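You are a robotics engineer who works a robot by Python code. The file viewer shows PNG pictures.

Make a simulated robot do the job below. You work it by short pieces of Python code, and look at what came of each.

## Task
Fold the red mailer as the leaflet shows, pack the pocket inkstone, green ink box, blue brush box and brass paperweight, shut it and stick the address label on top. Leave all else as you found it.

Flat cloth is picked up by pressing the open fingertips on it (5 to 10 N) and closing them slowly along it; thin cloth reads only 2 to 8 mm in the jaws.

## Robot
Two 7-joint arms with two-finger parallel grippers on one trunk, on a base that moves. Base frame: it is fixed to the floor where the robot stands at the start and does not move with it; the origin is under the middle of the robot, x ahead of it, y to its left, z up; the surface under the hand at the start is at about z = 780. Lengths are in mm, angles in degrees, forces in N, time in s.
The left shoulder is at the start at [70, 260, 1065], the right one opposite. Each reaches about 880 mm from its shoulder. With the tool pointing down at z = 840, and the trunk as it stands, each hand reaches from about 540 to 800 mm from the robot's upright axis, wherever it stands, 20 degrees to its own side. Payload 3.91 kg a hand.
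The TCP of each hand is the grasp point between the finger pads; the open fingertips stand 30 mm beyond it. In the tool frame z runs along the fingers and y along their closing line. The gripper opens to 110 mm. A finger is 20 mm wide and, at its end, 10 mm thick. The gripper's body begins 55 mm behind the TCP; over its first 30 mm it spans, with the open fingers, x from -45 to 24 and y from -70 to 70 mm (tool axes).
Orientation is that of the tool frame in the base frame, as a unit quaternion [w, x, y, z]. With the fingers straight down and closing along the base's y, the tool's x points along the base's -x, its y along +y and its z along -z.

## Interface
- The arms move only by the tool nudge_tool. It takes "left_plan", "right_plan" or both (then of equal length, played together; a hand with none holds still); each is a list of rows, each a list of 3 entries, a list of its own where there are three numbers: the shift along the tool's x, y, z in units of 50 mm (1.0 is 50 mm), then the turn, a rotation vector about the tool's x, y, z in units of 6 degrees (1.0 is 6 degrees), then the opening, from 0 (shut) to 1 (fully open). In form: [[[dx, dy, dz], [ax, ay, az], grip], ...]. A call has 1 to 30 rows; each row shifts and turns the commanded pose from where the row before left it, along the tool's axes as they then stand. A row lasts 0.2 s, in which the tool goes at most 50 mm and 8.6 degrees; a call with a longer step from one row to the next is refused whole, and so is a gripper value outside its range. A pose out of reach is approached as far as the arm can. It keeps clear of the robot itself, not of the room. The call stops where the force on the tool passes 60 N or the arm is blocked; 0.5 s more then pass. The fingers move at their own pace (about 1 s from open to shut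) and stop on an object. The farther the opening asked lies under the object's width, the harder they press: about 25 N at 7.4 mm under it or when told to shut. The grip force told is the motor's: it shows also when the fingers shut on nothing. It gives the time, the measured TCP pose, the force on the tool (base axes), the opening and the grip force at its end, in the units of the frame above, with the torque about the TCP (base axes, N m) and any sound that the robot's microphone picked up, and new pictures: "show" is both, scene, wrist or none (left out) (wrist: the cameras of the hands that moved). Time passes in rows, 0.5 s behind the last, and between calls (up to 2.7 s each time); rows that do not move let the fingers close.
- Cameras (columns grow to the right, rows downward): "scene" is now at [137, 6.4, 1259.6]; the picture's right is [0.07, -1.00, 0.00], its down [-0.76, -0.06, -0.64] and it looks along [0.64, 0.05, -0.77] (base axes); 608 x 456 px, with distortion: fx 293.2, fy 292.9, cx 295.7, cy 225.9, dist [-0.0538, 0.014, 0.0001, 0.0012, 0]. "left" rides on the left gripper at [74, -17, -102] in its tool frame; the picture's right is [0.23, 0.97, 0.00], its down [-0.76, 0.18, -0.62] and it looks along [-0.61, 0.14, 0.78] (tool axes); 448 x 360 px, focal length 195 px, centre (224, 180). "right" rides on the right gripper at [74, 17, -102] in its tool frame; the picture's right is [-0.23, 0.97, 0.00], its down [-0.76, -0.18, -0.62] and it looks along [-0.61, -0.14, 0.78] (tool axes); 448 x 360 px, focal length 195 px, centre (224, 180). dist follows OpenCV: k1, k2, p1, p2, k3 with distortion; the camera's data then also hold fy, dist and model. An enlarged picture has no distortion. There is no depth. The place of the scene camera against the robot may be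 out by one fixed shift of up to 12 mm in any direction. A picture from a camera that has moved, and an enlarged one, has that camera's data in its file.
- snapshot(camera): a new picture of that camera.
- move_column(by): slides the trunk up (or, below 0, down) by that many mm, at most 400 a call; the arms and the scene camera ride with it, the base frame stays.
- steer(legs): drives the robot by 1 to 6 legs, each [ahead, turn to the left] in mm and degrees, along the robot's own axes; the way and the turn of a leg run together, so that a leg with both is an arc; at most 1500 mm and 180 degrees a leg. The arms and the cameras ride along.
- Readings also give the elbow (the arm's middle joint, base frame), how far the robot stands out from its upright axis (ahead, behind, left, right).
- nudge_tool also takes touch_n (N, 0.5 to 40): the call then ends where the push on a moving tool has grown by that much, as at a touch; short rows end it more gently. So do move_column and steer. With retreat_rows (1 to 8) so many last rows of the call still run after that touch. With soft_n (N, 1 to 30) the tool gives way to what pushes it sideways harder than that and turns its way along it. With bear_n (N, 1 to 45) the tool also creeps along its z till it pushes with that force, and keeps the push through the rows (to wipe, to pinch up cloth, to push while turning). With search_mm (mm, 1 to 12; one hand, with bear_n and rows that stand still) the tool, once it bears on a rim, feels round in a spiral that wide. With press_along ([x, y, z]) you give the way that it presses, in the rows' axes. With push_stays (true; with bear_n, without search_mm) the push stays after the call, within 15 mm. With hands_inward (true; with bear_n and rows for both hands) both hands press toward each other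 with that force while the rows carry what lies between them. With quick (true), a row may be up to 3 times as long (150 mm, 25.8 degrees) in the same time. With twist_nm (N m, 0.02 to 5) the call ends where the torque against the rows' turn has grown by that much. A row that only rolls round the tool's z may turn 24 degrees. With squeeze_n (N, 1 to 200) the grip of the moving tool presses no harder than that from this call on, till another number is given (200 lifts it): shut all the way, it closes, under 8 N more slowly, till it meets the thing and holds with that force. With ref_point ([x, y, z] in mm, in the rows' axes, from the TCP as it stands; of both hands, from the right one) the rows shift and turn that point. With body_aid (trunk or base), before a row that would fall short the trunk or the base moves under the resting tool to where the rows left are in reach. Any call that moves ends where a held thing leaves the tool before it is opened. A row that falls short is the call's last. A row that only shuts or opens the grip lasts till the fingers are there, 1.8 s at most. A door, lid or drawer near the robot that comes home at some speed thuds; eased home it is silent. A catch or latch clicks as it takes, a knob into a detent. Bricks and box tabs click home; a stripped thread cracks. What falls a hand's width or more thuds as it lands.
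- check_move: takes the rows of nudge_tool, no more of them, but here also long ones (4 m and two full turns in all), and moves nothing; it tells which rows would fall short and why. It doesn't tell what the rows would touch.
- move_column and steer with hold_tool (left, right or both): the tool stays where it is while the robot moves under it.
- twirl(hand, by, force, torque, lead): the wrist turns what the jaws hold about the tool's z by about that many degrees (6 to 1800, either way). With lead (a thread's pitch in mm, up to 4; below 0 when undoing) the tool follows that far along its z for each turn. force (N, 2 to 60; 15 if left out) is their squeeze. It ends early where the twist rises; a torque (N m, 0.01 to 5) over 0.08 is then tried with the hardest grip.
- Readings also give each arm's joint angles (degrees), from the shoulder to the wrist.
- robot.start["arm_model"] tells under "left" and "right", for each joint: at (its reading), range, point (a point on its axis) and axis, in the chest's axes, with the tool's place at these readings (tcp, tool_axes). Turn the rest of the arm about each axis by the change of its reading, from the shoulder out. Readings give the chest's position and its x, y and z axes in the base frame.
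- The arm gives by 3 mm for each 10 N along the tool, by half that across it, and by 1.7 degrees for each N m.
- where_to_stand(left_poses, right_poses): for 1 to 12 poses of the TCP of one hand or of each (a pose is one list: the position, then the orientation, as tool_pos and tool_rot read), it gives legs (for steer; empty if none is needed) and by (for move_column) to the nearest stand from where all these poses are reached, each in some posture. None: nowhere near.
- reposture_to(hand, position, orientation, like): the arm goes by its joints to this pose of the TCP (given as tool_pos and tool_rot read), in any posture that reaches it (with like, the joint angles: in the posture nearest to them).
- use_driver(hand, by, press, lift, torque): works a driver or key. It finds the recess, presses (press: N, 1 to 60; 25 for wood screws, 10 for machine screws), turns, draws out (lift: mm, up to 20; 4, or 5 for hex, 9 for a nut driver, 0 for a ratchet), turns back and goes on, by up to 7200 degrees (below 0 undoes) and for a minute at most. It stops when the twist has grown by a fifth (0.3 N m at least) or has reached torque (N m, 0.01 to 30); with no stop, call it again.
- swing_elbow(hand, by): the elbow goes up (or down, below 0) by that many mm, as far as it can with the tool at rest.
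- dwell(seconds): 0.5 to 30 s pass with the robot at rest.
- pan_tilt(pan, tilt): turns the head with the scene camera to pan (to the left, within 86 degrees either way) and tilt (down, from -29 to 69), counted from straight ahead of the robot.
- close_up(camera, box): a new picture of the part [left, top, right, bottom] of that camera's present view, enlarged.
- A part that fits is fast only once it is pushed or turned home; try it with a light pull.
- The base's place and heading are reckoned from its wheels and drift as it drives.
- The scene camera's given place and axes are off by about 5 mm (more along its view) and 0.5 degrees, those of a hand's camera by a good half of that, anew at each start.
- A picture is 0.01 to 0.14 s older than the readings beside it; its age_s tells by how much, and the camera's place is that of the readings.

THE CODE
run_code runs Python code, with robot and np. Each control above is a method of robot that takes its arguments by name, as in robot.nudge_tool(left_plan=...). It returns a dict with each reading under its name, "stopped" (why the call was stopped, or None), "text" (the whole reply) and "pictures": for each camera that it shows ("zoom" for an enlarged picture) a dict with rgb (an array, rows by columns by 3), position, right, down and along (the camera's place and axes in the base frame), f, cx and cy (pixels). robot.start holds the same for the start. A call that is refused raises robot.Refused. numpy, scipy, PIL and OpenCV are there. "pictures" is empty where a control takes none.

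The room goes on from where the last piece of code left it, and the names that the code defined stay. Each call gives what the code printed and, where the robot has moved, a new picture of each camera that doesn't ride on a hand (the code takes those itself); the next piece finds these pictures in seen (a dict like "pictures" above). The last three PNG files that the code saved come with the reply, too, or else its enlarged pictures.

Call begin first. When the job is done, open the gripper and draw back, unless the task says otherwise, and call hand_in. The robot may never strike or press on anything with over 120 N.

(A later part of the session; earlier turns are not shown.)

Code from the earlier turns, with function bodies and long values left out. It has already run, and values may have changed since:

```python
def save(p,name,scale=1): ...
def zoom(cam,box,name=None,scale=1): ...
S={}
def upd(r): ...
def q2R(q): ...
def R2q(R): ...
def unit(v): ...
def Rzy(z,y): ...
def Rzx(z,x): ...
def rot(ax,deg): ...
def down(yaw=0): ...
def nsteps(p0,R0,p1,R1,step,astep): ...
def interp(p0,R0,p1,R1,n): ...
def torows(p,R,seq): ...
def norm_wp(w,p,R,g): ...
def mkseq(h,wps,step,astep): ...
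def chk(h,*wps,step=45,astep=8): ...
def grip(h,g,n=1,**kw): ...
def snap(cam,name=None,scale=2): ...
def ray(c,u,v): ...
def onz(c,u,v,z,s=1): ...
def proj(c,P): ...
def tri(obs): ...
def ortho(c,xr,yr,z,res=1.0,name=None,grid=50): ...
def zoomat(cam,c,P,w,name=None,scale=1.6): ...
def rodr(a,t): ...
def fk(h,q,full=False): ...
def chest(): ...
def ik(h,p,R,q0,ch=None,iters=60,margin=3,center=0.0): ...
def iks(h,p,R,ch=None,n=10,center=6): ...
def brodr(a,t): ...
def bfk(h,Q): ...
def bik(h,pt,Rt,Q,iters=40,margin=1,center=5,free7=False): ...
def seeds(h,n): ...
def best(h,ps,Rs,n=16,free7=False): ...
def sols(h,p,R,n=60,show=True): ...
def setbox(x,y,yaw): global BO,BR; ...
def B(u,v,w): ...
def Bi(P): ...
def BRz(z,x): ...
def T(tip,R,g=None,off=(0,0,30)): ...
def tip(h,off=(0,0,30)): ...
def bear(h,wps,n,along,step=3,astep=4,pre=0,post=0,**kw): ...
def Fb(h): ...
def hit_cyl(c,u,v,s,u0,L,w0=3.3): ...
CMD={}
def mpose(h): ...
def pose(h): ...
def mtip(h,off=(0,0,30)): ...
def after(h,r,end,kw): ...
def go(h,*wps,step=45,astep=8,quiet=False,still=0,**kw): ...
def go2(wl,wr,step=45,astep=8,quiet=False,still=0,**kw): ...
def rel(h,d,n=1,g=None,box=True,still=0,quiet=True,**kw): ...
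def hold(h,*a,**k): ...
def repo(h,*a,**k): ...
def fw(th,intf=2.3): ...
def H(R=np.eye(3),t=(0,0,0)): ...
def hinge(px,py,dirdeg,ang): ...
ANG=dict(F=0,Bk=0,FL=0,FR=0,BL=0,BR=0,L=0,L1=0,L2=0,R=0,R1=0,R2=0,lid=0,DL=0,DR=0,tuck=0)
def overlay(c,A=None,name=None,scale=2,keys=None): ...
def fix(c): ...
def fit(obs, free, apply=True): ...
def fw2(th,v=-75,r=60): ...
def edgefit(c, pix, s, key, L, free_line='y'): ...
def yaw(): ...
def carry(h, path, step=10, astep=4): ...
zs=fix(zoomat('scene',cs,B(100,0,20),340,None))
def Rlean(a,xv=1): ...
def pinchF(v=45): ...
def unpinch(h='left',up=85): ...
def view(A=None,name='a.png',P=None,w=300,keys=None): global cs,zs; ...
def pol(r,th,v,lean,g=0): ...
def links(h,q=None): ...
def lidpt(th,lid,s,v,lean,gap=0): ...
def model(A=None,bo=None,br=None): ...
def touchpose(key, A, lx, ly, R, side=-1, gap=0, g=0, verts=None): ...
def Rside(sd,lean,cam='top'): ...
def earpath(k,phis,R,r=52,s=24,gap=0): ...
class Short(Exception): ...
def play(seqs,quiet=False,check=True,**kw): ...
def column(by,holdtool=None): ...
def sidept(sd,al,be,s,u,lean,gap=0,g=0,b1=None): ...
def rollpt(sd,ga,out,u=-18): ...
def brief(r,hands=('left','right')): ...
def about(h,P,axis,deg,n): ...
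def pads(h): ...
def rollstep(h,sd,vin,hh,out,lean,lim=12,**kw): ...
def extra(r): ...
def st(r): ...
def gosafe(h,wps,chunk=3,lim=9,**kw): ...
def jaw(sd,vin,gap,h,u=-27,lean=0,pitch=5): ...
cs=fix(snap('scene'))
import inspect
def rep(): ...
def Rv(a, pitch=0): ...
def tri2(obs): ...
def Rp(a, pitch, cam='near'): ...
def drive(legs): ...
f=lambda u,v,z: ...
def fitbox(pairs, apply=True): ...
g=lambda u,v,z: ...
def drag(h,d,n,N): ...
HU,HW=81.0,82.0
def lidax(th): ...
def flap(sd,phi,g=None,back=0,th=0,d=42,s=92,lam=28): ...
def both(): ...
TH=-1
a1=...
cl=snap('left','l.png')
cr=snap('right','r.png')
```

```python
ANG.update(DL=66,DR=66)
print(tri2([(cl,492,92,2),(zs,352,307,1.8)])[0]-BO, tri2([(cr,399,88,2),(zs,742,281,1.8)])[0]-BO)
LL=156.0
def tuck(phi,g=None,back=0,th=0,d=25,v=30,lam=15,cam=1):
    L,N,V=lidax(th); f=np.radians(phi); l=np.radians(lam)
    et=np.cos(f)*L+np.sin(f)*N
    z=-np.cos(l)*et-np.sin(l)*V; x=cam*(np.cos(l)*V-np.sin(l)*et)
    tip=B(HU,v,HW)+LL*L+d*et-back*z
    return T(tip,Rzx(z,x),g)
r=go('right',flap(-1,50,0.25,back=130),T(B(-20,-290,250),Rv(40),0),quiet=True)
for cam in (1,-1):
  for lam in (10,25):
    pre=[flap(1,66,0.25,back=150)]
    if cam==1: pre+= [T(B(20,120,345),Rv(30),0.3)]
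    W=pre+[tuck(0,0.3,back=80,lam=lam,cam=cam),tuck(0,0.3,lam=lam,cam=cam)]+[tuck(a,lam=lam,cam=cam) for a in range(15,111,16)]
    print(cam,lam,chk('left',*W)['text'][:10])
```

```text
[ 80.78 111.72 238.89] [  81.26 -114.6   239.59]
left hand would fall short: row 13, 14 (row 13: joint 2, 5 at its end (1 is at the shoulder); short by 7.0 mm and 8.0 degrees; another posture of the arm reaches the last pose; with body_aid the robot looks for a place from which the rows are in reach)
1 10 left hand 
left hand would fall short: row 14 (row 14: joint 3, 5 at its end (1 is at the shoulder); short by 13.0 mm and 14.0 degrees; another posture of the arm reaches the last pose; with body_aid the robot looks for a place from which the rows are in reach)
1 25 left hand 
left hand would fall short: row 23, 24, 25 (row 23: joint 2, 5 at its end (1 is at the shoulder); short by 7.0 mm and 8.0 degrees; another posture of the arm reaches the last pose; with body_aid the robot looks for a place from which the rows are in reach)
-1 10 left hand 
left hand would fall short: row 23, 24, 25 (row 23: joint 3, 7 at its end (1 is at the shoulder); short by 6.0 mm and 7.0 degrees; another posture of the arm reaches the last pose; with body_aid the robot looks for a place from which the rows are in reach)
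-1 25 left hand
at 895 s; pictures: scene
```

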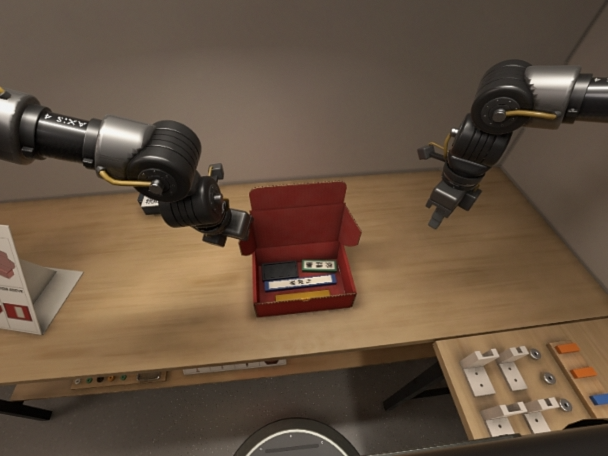

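```python
LL=157.0
def tuck(phi,g=None,back=0,th=0,d=25,v=30,lam=15,cam=1,sd=1):
    L,N,V=lidax(th); V=V*sd; f=np.radians(phi); l=np.radians(lam)
    et=np.cos(f)*L+np.sin(f)*N
    z=-np.cos(l)*et-np.sin(l)*V; x=cam*(np.cos(l)*V-np.sin(l)*et)
    tip=B(HU,sd*v,HW)+LL*L+d*et-back*z
    return T(tip,Rzx(z,x),g)
r=go('left',flap(1,60,0.25,back=130),T(B(-20,280,270),Rp(-70,20,'far'),0.3),quiet=True)
r=column(-110,'both'); CMD.clear()
import io,contextlib
def test(h,W):
    with contextlib.redirect_stdout(io.StringIO()) as f: r=chk(h,*W)
    return f.getvalue().strip().replace('\n',' | ')[:330]
for h,sd in (('left',1),('right',-1)):
 for cam in (1,-1):
  for lam in (15,30):
    kw=dict(lam=lam,cam=cam,sd=sd)
    pre=[T(B(0,sd*200,345),Rv(sd*30),0.3)] if cam==1 else []
    W=pre+[tuck(0,0.3,back=75,**kw),tuck(0,0.3,**kw)]+[tuck(a,**kw) for a in range(15,112,16)]
    print(h,cam,lam,test(h,W))
```

```text
t=899 left tipB=[-19.3 280.1 271.2] zB=[ 0.11 -0.33 -0.94] FB=[-0.4  0.8  0.2] gap=33.7 gf=0 J=[ 121   43 -115  115  -57   19  -84]
 right tipB=[ -21.2 -289.4  249.6] zB=[ 0. -0. -1.] FB=[-0.2  0.2 -0.3] gap=0.0 gf=19 J=[ 118   44 -114  102  -83   18  -76]
left 1 15 left hand would fall short: row 14, 15, 16 (row 14: the arm would meet the robot's body; short by 5.0 mm and 5.0 degrees; another posture of the arm reaches the last pose; with body_aid the robot looks for a place from which the rows are in reach)
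left 1 30 every row is in reach
left -1 15 left hand would fall short: row 18, 19, 20, 21, 22 (row 18: the arm would meet the robot's body; short by 5.0 mm and 5.0 degrees; another posture of the arm reaches the last pose; with body_aid the robot looks for a place from which the rows are in reach)
left -1 30 left hand would fall short: row 19, 20, 21, 22 (row 19: joint 3, 7 at its end (1 is at the shoulder); short by 7.0 mm and 8.0 degrees; another posture of the arm reaches the last pose; with body_aid the robot looks for a place from which the rows are in reach)
right 1 15 right hand would fall short: row 14 (row 14: joint 3, 6 at its end (1 is at the shoulder); short by 10.0 mm and 10.0 degrees; another posture of the arm reaches the last pose; with body_aid the robot looks for a place from which the rows are in reach)
right 1 30 every row is in reach
right -1 15 right hand would fall short: row 23 (row 23: joint 3, 6 at its end (1 is at the shoulder); short by 7.0 mm and 8.0 degrees; another posture of the arm reaches the last pose; with body_aid the robot looks for a place from which the rows are in reach)
right -1 30 right hand would fall short: row 20, 21, 22, 23, 24 (row 20: joint 7 at its end (1 is at the shoulder); short by 7.0 mm and 8.0 degrees; another posture of the arm reaches the last pose; with body_aid the robot looks for a place from which the rows are in reach)
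at 899 s; pictures: scene
```

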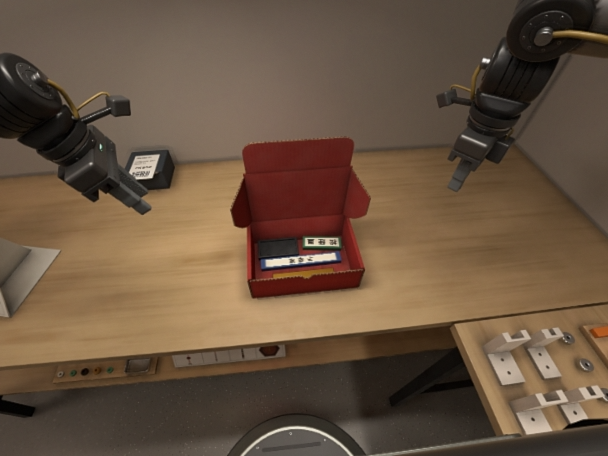

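```python
KT=dict(lam=30,cam=1,sd=1,d=33,v=25)
W=[T(B(0,200,345),Rv(30),0.3),tuck(0,0.3,back=90,th=1,**KT),tuck(0,0.3,back=65,th=1,**KT)]
print(test('left',W+[tuck(a,**KT) for a in range(0,113,16)]))
r=go('left',*W,still=2)
cl=snap('left','l.png'); overlay(cl,ANG,'l.png',2)
view(ANG,'a.png',B(50,0,230),260)
```

```text
every row is in reach
t=904 left tipB=[ 78.8  58.9 327.1] zB=[ 0.02 -0.5  -0.87] FB=[-0.3 -0.3 -0.8] gap=33.7 gf=0 J=[109  13 -96  73 -63  30  72]
at 904 s; pictures: scene, l.png, a.png
```

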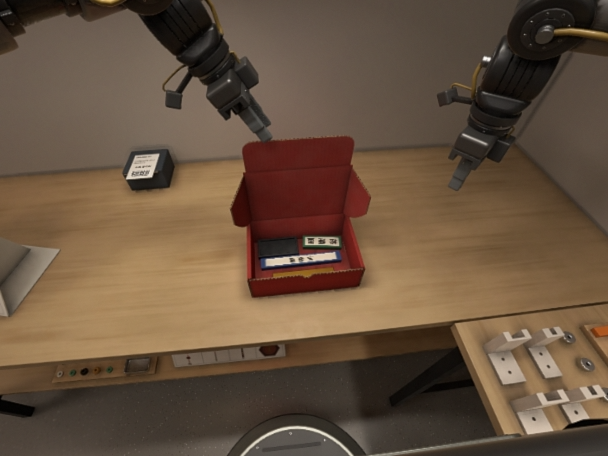

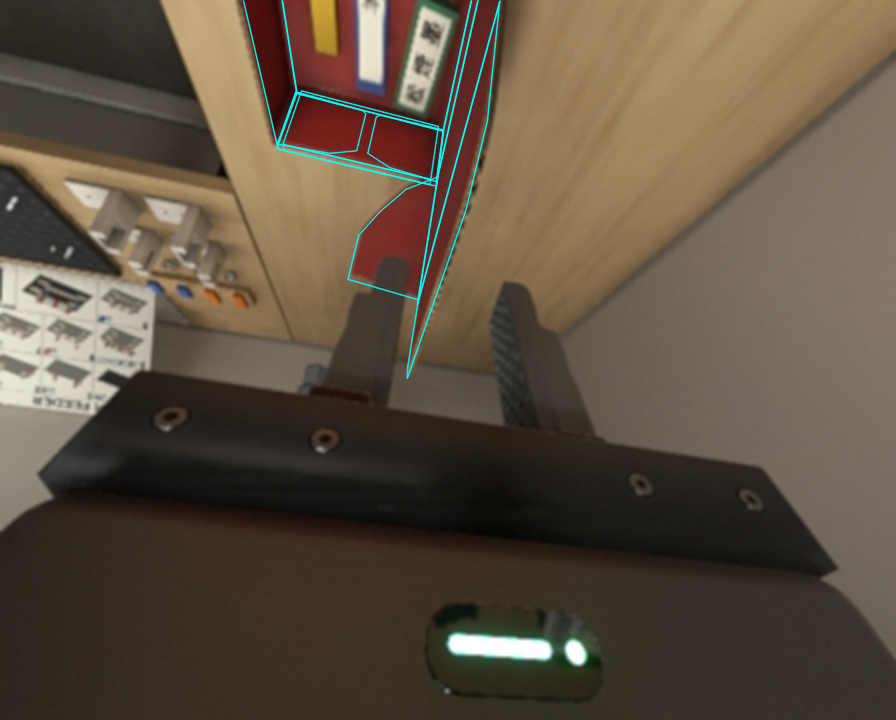

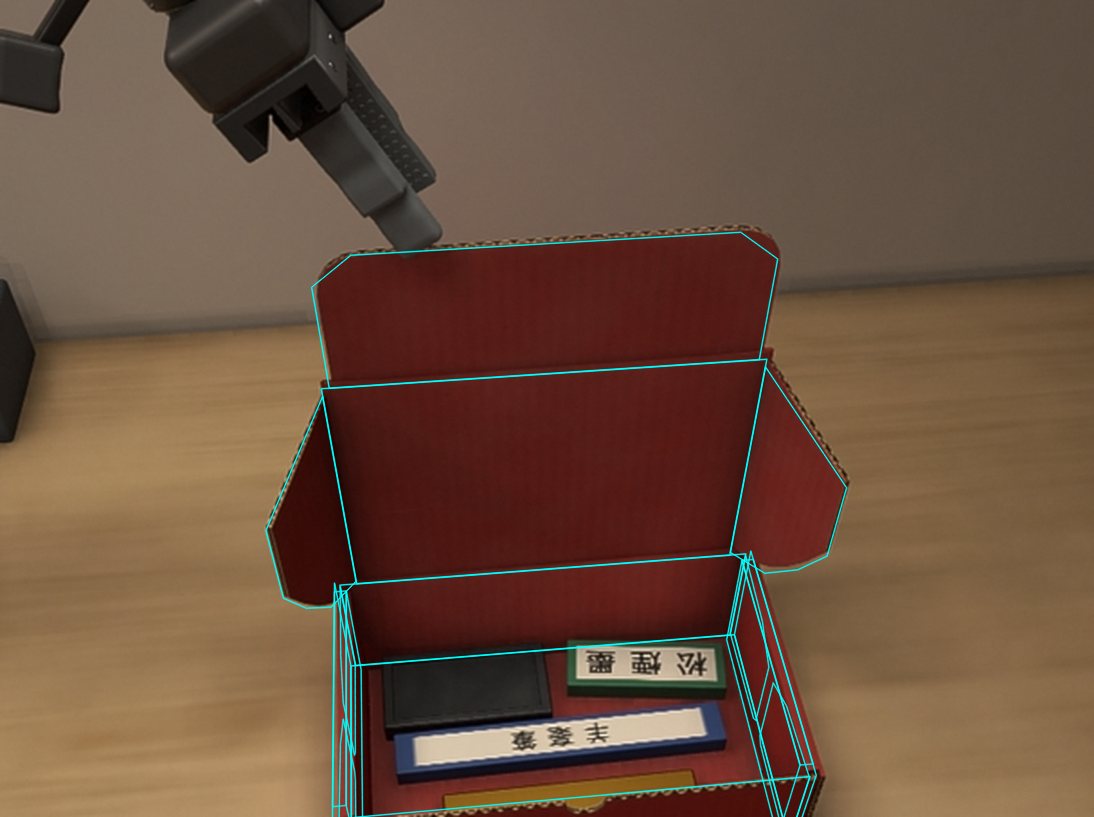

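```python
r=go('left',tuck(0,0.3,back=30,th=1,**KT),tuck(0,0.3,th=1,**KT),step=15,still=1,quiet=True)
r=grip('left',0,1); st(r)
dz=0.0
def sh(wp,d): return (wp[0]+d,)+tuple(wp[1:])
for a0,a1 in ((0,18),(18,36),(36,54),(54,72)):
    r=go('left',*[sh(tuck(a,th=1,**KT),np.array([0,0,dz])) for a in np.linspace(a0,a1,4)[1:]],quiet=True,still=2)
    F=Fb('left'); print(a1,np.round(F,1),S['left_moment'],S['left_finger_gap'],dz)
    dz+=float(np.clip((F[2]-1)/4,-2,2))
    if np.linalg.norm(F)>18: break
ANG.update(tuck=a1)
view(ANG,'a.png',B(20,0,150),260)
```

```text
t=907 left tipB=[ 78.6  24.8 270.8] zB=[ 0.01 -0.5  -0.87] FB=[ 0.6 -0.   0.4] gap=2.3 gf=25 J=[104   9 -97  72 -60  25  73]
R [ -21.2  -289.57  248.9 ] [-0.4  0.4 -0.2]  L [ 78.61  24.83 270.82] [ 0.6 -0.   0.4] 
18 [-1.9 -0.2  0.5] [-0.03, 0.37, -0.06] 2.6 0.0
36 [-0.9 -0.4 -0.3] [0.18, 0.43, 0.09] 2.6 -0.125
54 [-0.5 -0.9  0.1] [0.26, 0.38, 0.11] 2.3 -0.45
72 [1.2 0.7 0.5] [0.15, 0.43, -0.02] 2.7 -0.675
at 914 s; pictures: scene, a.png
```

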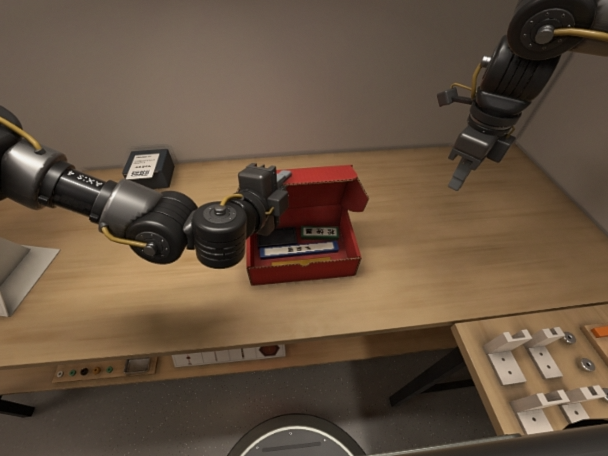

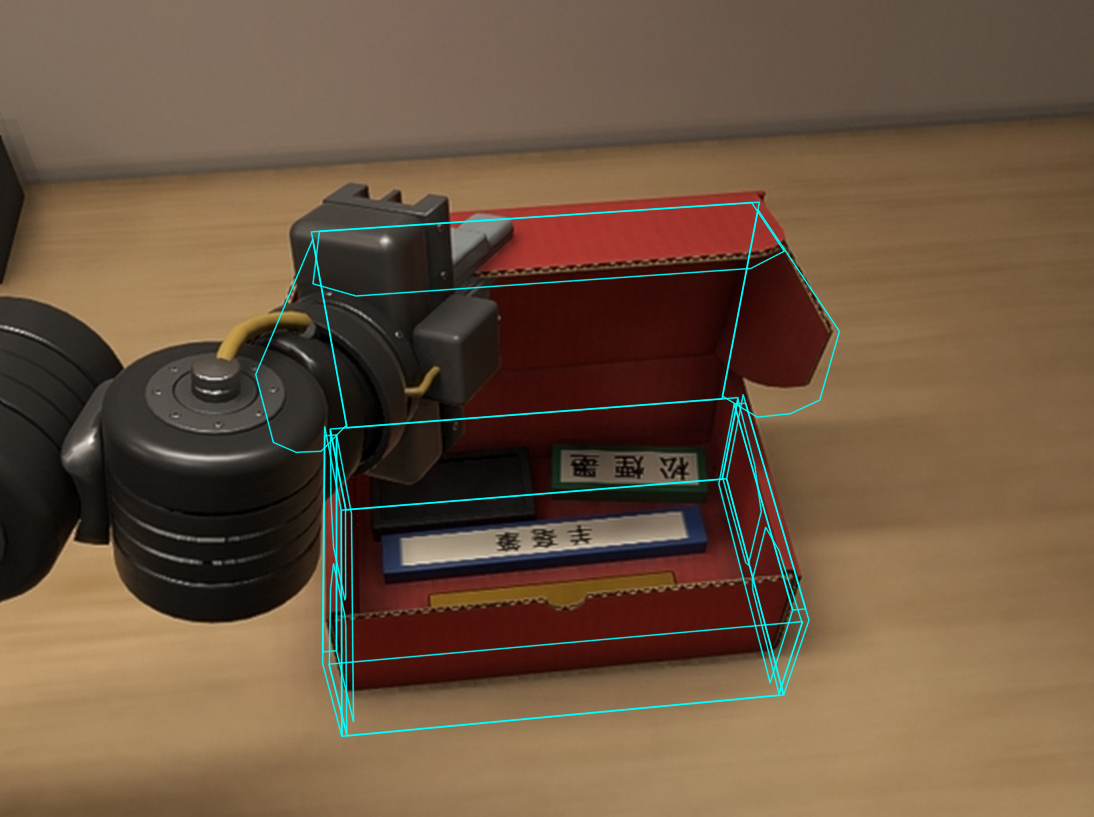

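```python
BO0=BO.copy()
g=lambda u,v,z: onz(zs,u,v,z,1.8)
pairs=[(g(779,649,780),(-81,-128)),(g(331,617,862),(-81,128)),(g(800,574,862),(-81,-128)),(g(711,442,783),(77,-118.5))]
fitbox(pairs,apply=False)
print('crease R', Bi(tri2([(zs,764,191,1.8),(zs,764,191.01,1.8)])[0]) if False else Bi(onz(zs,764,191,780+238,1.8)))
print(Bi(mtip('left')))
z=zoomat('scene',cs,B(80,-125,90),70,'z1.png',1.6)
```

```text
fit [ 526.3 -299.7] 0.62 res [[-0.1, 0.1], [-0.9, -0.9], [-1.4, 2.0], [2.4, -1.3]]
crease R [  82.02 -117.3   238.  ]
[ 46.55  26.3  248.35]
at 914 s; pictures: z1.png
```

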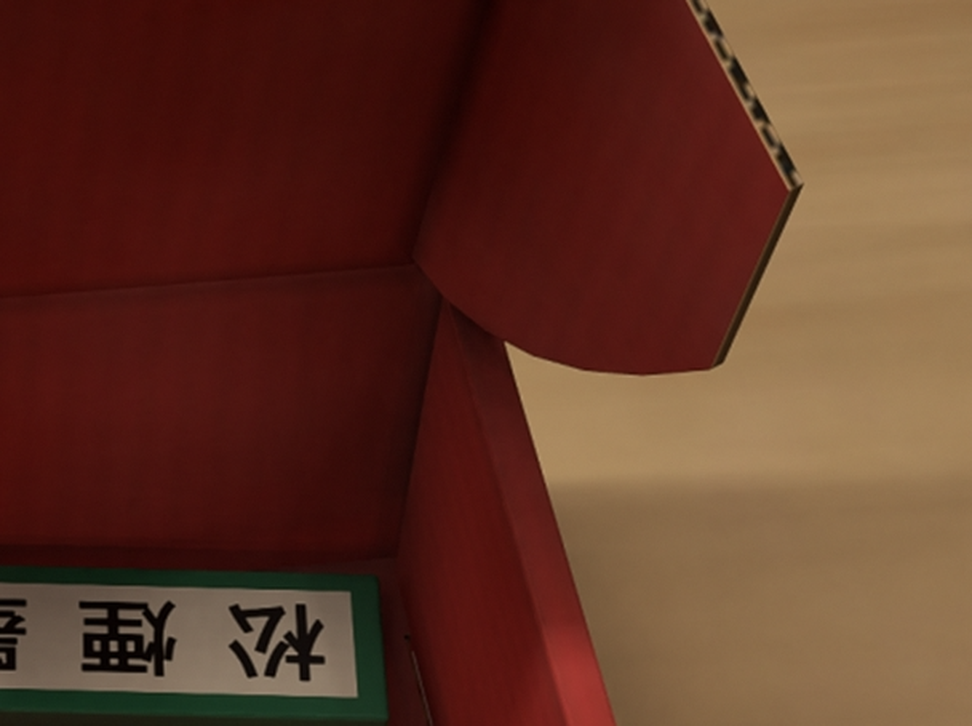

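```python
cmdL=CMD['left']
setbox(525.5,-297.0,0.6)
RW=Rv(-90+yaw())
W=[T(B(-110,-230,190),Rv(-30),0.3),T(B(-90,-100,150),RW,0.3),T(B(-80,-80,105),RW,0.3)]
print(test('right',W+[T(B(-80,-80,35),RW,0.3)]))
r=go('right',*W,still=2)
cr=snap('right','r.png'); ANG.update(lid=10.6,tuck=61); overlay(cr,ANG,'r.png',2)
```

```text
every row is in reach
t=918 right tipB=[-79.4 -79.8 105.5] zB=[ 0.  0. -1.] FB=[-0.2 -0.2  0.2] gap=32.6 gf=0 J=[ 100   19 -113  107  -68    3   85]
at 918 s; pictures: scene, r.png
```

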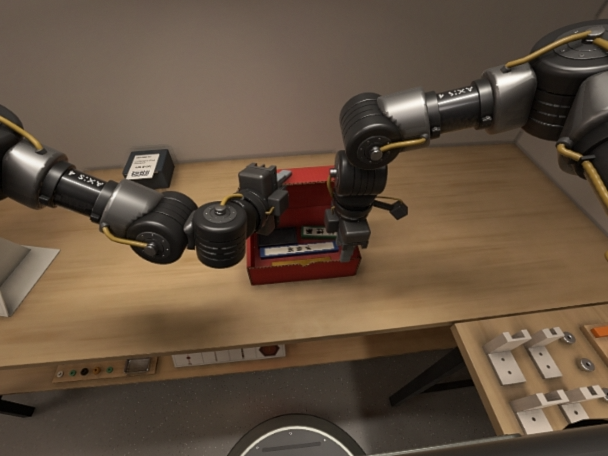

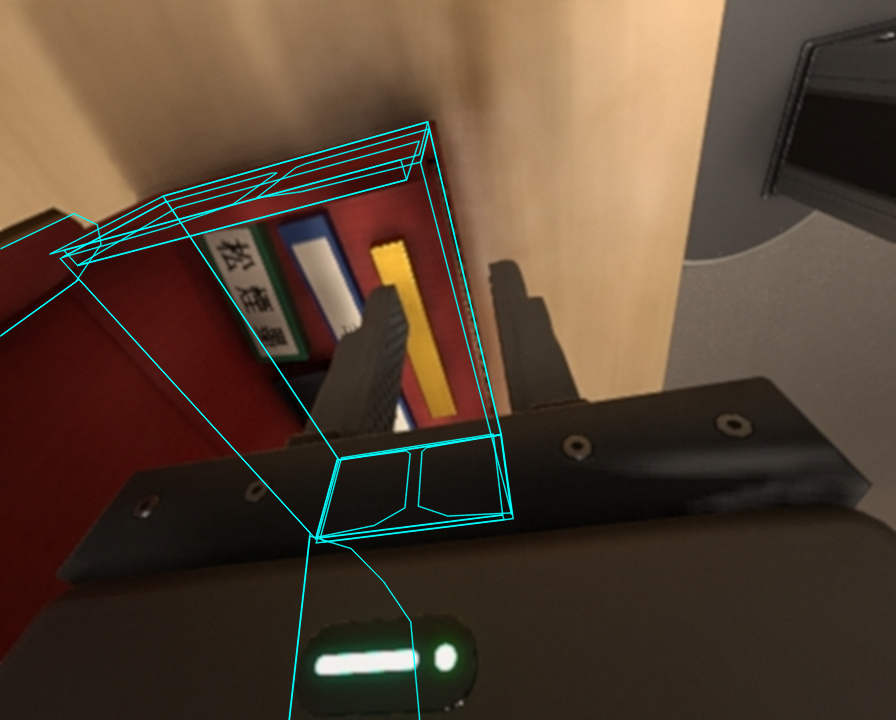

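```python
r=go('right',T(B(-81.5,-80,60),RW,0.3),T(B(-81.5,-80,35),RW,0.3),step=15,still=1,touch_n=4,quiet=True); print(r['stopped'])
r=grip('right',0,1); both()
r=rel('right',(0,0,-1.5),1,still=1); both()
p0,R0_=CMD['left'][:2]
wp=tuck(62.4,th=10.6,**{**KT,'v':27}); print('diff',np.round(p0-wp[0],1), np.degrees(np.arccos((np.trace(R0_.T@wp[1])-1)/2)))
KT['v']=27; off=p0-wp[0]; dz=0
for th,a0,a1 in ((5,62.4,68),(0,68,78),(-1,78,92)):
    r=go('left',sh(tuck((a0+a1)/2,th=th+2,**KT),off*[0.5,1,0]+[0,0,dz]),sh(tuck(a1,th=th,**KT),off*[0,1,0]+[0,0,dz]),quiet=True,still=2,step=10)
    F=Fb('left'); print(a1,end=' '); both()
    dz+=float(np.clip((F[2]-1)/4,-2,2))
    if np.linalg.norm(F)>18: break
ANG.update(tuck=a1,lid=th)
view(ANG,'a.png',B(20,0,150),260)
```

```text
None
t=922 right tipB=[-80.  -78.2  35.8] zB=[ 0.  0. -1.] FB=[-0.7 -0.5 -0.5] gap=2.5 gf=25 J=[  93   18 -117  103  -64   -3   83]
L [0.2 0.3 0.6] [0.16, 0.35, 0.09] 2.4 | R [-0.7 -0.5 -0.5] [0.0, -0.18, -0.02] 2.5
L [ 0.1  1.  -0.3] [0.16, 0.34, 0.01] 2.4 | R [-0.  -0.3  3.1] [-0.05, -0.22, 0.0] 2.4
diff [-3.6 -0.5  2.2] 0.4554051836201547
68 L [-0.2 -0.5 -0.1] [0.22, 0.43, -0.02] 2.4 | R [ 0.8 -0.1  3.1] [-0.13, -0.02, -0.04] 2.4
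78 L [-1.8 -0.3  0. ] [0.16, 0.47, -0.36] 2.7 | R [ 1.3 -1.   3.9] [-0.08, 0.0, -0.1] 2.4
92 L [-1.1  2.  -0.4] [0.25, 0.46, -0.42] 2.7 | R [ 2.7 -2.4  2.9] [0.03, -0.13, -0.07] 2.4
at 926 s; pictures: scene, a.png
```

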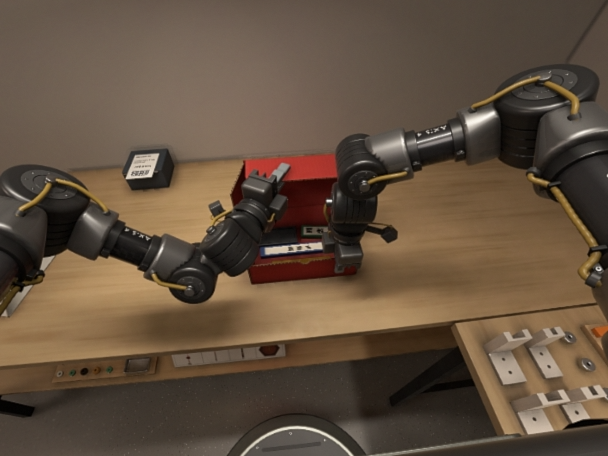

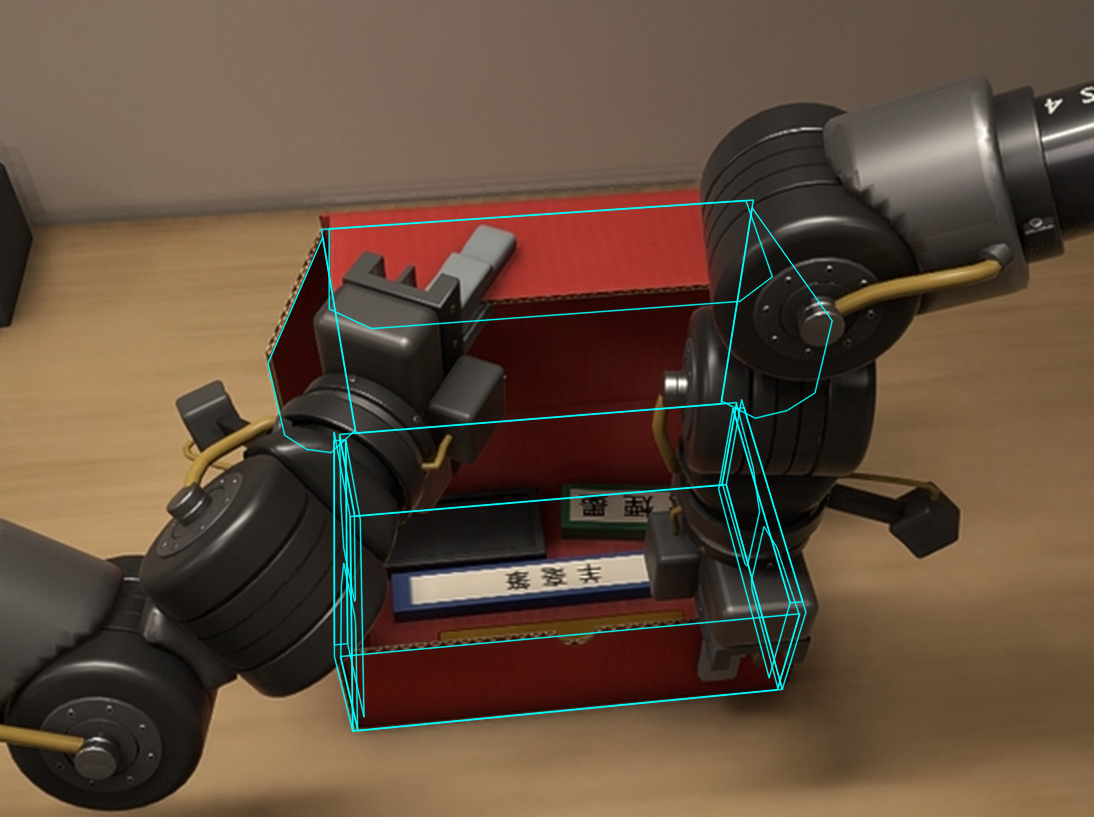

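```python
for th,a0,a1 in ((-3,92,100),(-4,100,108)):
    r=go('left',sh(tuck((a0+a1)/2,th=th,**KT),off*[0,1,0]+[0,0,dz]),sh(tuck(a1,th=th,**KT),off*[0,1,0]+[0,0,dz]),quiet=True,still=2,step=10)
    F=Fb('left'); print(a1,end=' '); both()
    dz+=float(np.clip((F[2]-1)/4,-2,2))
c=snap('scene','s.png')
r=go('left',*[sh(tuck(a,th=t,**KT),off*[0,1,0]+[0,0,dz]) for a,t in ((100,-3),(92,-2),(84,-1),(76,0),(68,0))],quiet=True,still=2); both()
r=go('left',sh(tuck(68,0.25,th=0,**KT),off*[0,1,0]+[0,0,dz]),still=3,quiet=True)
r=go('left',tuck(68,0.25,th=0,back=75,**KT),step=20,still=1,quiet=True); both()
ANG.update(tuck=67,lid=1)
cl=snap('left','l.png'); overlay(cl,ANG,'l.png',2)
view(ANG,'a.png',B(20,0,150),260)
```

```text
100 L [-2.1  2.1 -0.2] [0.21, 0.49, -0.47] 2.7 | R [ 2.1 -2.3  2.6] [0.06, -0.1, -0.11] 2.4
108 L [-2.1  0.  -0.5] [0.13, 0.45, -0.25] 2.7 | R [ 3.5 -1.8  3.3] [-0.12, -0.13, -0.2] 2.4
L [-0.2  3.   0.4] [0.21, 0.26, -0.17] 2.4 | R [ 1.4 -1.6  2.8] [-0.03, -0.18, -0.13] 2.8
L [0.  0.7 0.1] [0.0, -0.03, 0.02] 27.2 | R [ 2.1 -2.2  3.3] [-0.15, -0.21, -0.24] 2.8
at 933 s; pictures: scene, s.png, l.png, a.png
```

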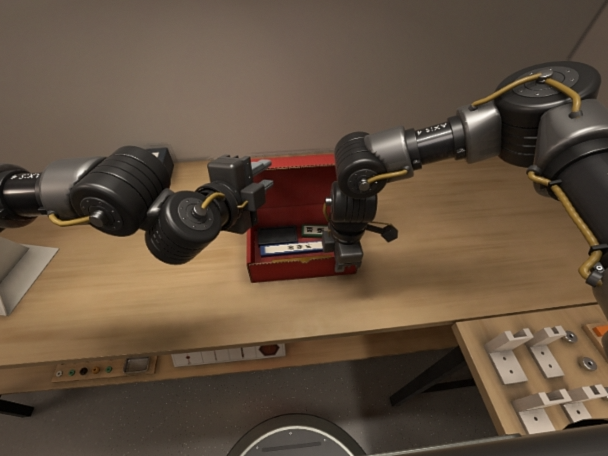

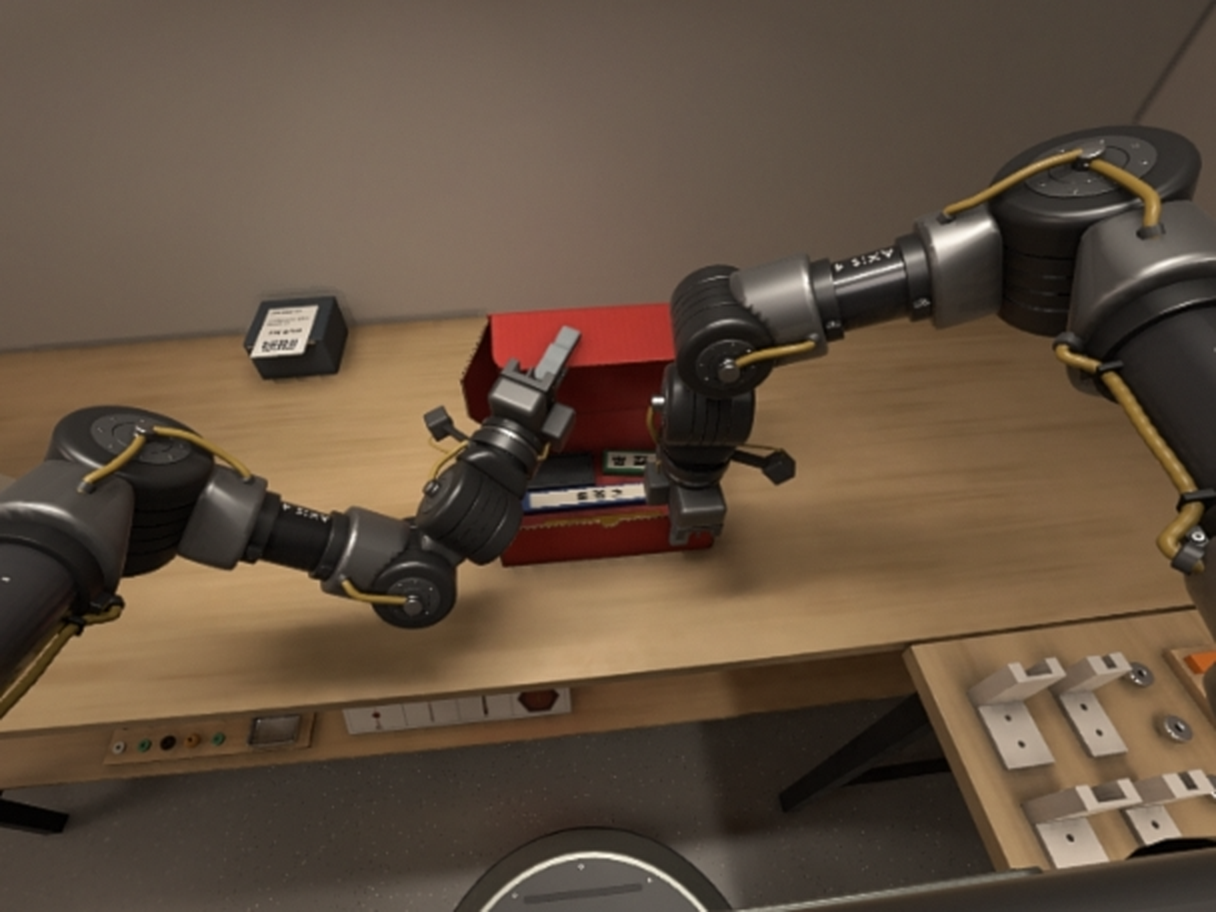

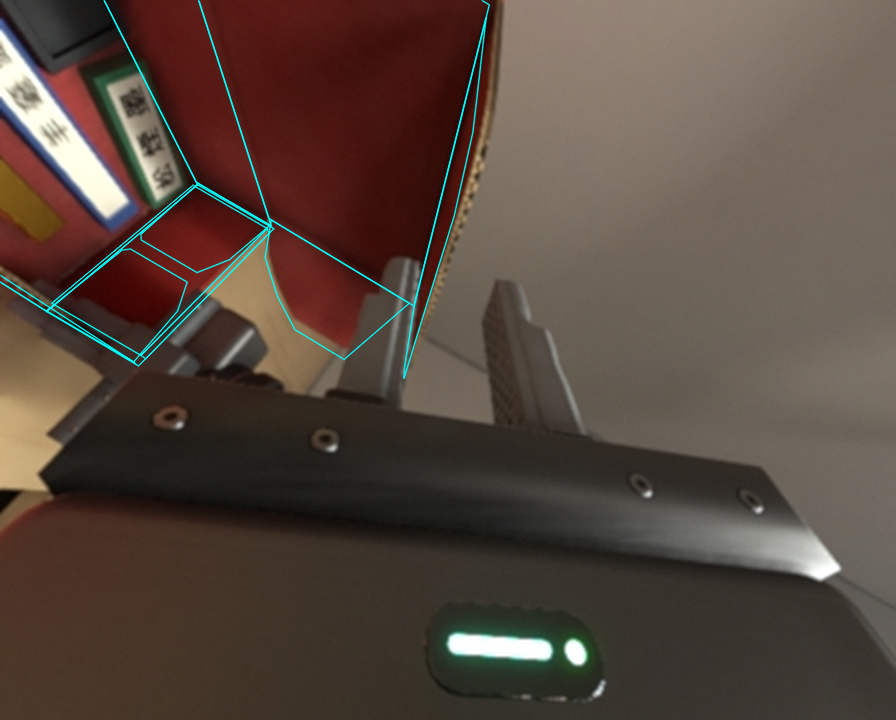

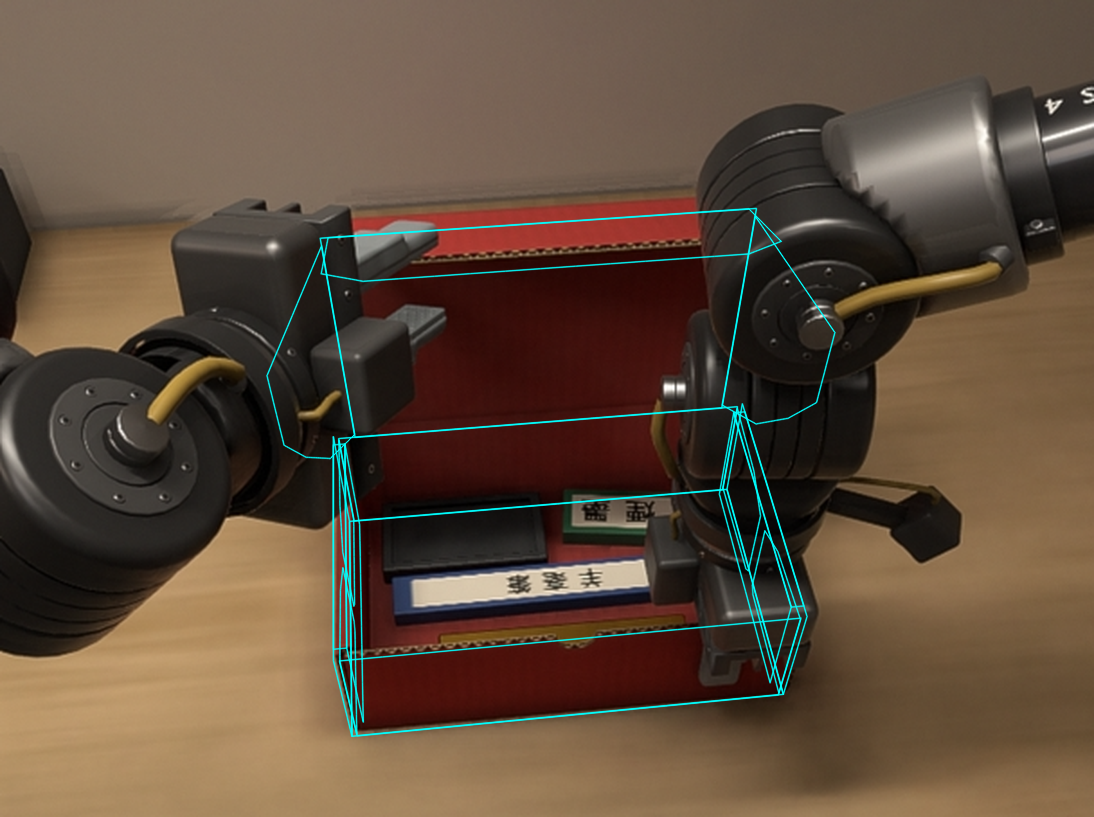

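```python
r=go('left',T(B(-60,260,260),Rp(-55,55,'far')@rot(np.array([0,0,1.]),-60),0.0),step=40) if False else None
p,R=CMD['left'][:2]
r=rel('left',(-20,160,0),5,g=0.0)
r=rel('right',(0,0,1.5),1); r=grip('right',0.25,1)
r=go('right',T(B(-81.5,-80,115),RW,0.25),T(B(-90,-260,170),RW,0.0),step=30,still=1)
ANG.update(tuck=64,lid=0)
view(ANG,'a.png',B(20,0,150),260)
z=zoomat('scene',cs,B(20,0,150),200,'z1.png',1.8)
print(Bi(mtip('left')))
```

```text
t=936 right tipB=[-81.9 -80.1  37.4] zB=[ 0.  0. -1.] FB=[ 0.4 -0.3 -0.5] gap=27.4 gf=0 J=[  93   18 -117  102  -64   -3   82]
t=939 right tipB=[ -90.1 -260.9  169.4] zB=[ 0.  0. -1.] FB=[-0.4  0.2 -0.3] gap=0.0 gf=20 J=[ 112   45 -117  114  -73   10   65]
[-29.78 226.72 274.66]
at 939 s; pictures: scene, a.png, z1.png
```

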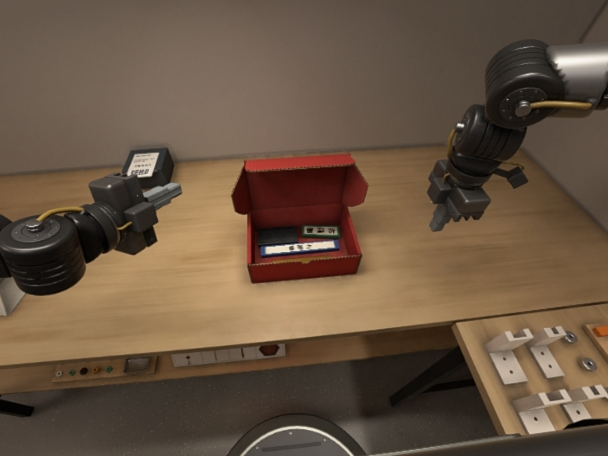

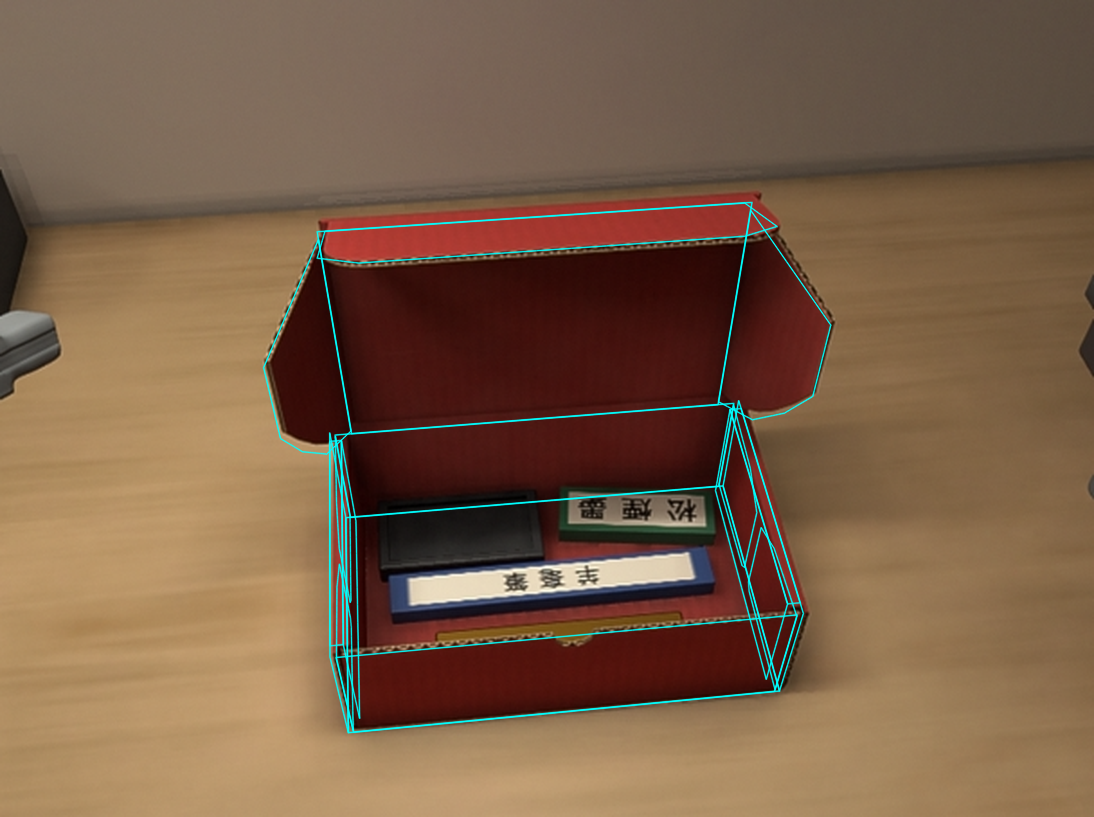

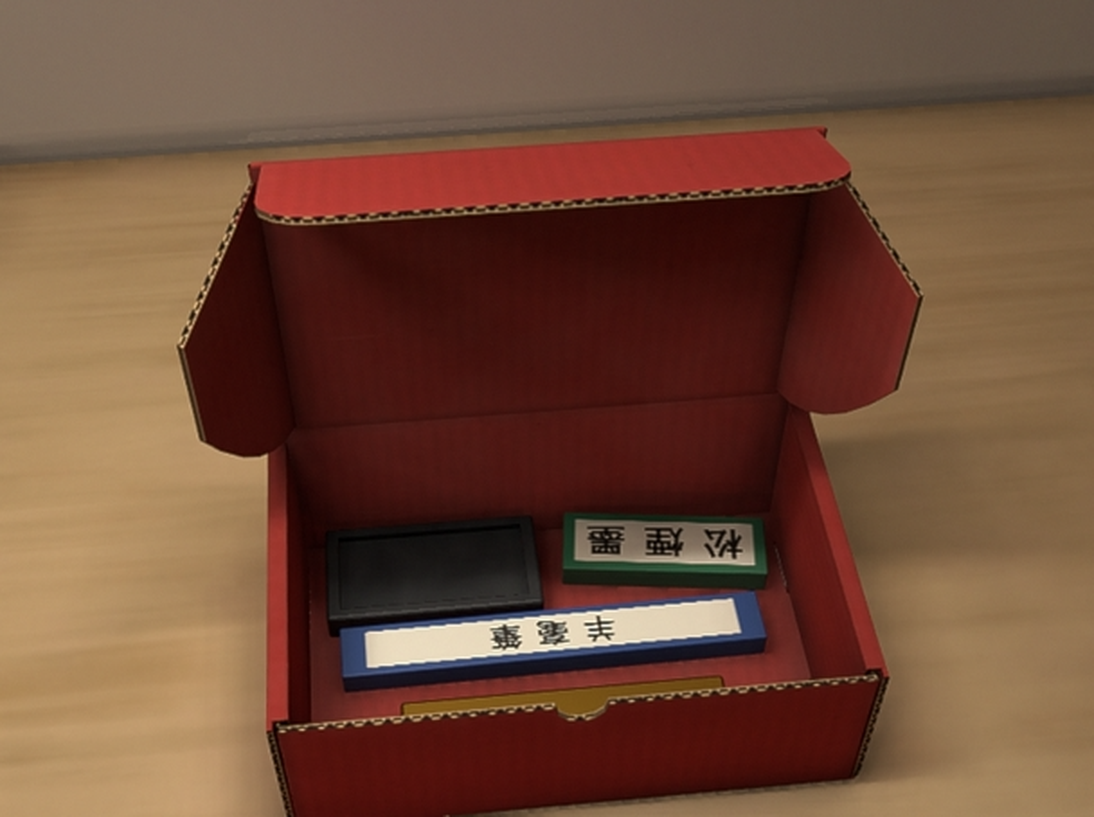

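```python
p=B(0.8,-0.5,0); setbox(p[0],p[1],0.6)
GC=60/110
def corner(sd,th,dv=0,dn=0,back=0,s=116,lam=12,g=GC):
    L,N,V=lidax(th); V=V*sd; l=np.radians(lam)
    z=-np.cos(l)*L-np.sin(l)*V; Vp=np.cos(l)*V-np.sin(l)*L
    x=(-N+Vp)/np.sqrt(2)
    tip=B(HU,0,HW)+s*L+(12.5+dn)*N+(98.5+dv)*V-back*z
    return T(tip,Rzx(z,x),g)
r=column(70); CMD.clear()
preL=[T(B(0,240,320),Rp(-40,30,'far')@rot(np.array([0,0,1.]),-80),GC)]
print(np.round(mpose('left')[1],2)); print(np.round(preL[0][1],2))
preL=[corner(1,0,dv=110,back=90)]; preR=[T(B(-40,-260,280),Rv(-60),GC),corner(-1,0,dv=110,back=90)]
for h,sd,pre in (('left',1,preL),('right',-1,preR)):
    print(test(h,pre+[corner(sd,0,28,-5,back=70),corner(sd,0,28,-5),corner(sd,0,0,-3)]+[corner(sd,t) for t in range(10,61,10)]+[corner(sd,60,30,-5),corner(sd,60,30,-5,back=70)]))
```

```text
t=940 left tipB=[-29.7 225.3 345.5] zB=[ 0.81 -0.5  -0.31] FB=[-0.  -0.2 -0.6] gap=0.0 gf=17 J=[ 63  58 -72 141 -22 -53  15]
 right tipB=[ -90.9 -260.1  237.9] zB=[ 0.  0. -1.] FB=[ 0.1 -0.2  0.7] gap=0.0 gf=20 J=[ 112   45 -118  114  -73    9   65]
[[ 0.45  0.36  0.81]
 [ 0.87  0.01 -0.49]
 [-0.18  0.93 -0.31]]
[[ 0.75  0.54  0.38]
 [ 0.66 -0.68 -0.32]
 [ 0.09  0.49 -0.87]]
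every row is in reach
every row is in reach
at 940 s; pictures: scene
```

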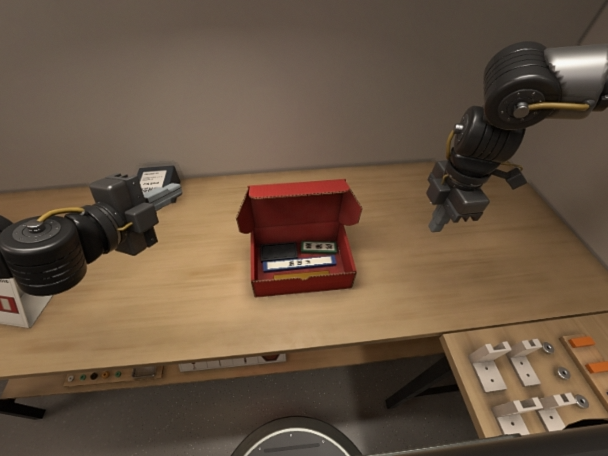

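```python
for h,sd,pre in (('left',1,preL),('right',-1,preR)):
    r=go(h,*pre,corner(sd,0,28,-6,back=60),still=1)
cl=snap('left','l.png'); overlay(cl,ANG,'l.png',2)
cr=snap('right','r.png'); overlay(cr,ANG,'r.png',2)
view(ANG,'a.png',B(40,0,190),260)
```

```text
t=943 left tipB=[ 73.5 139.5 256.2] zB=[-0.   -0.21 -0.98] FB=[-0.8 -0.7 -0.5] gap=60.3 gf=0 J=[ 103    8 -110   64  -68   26   16]
t=946 right tipB=[  75.3 -140.4  257.2] zB=[-0.01  0.21 -0.98] FB=[-0.1  0.   0.2] gap=60.0 gf=0 J=[ 106   20 -119   68  -64   31    5]
at 946 s; pictures: scene, l.png, r.png, a.png
```

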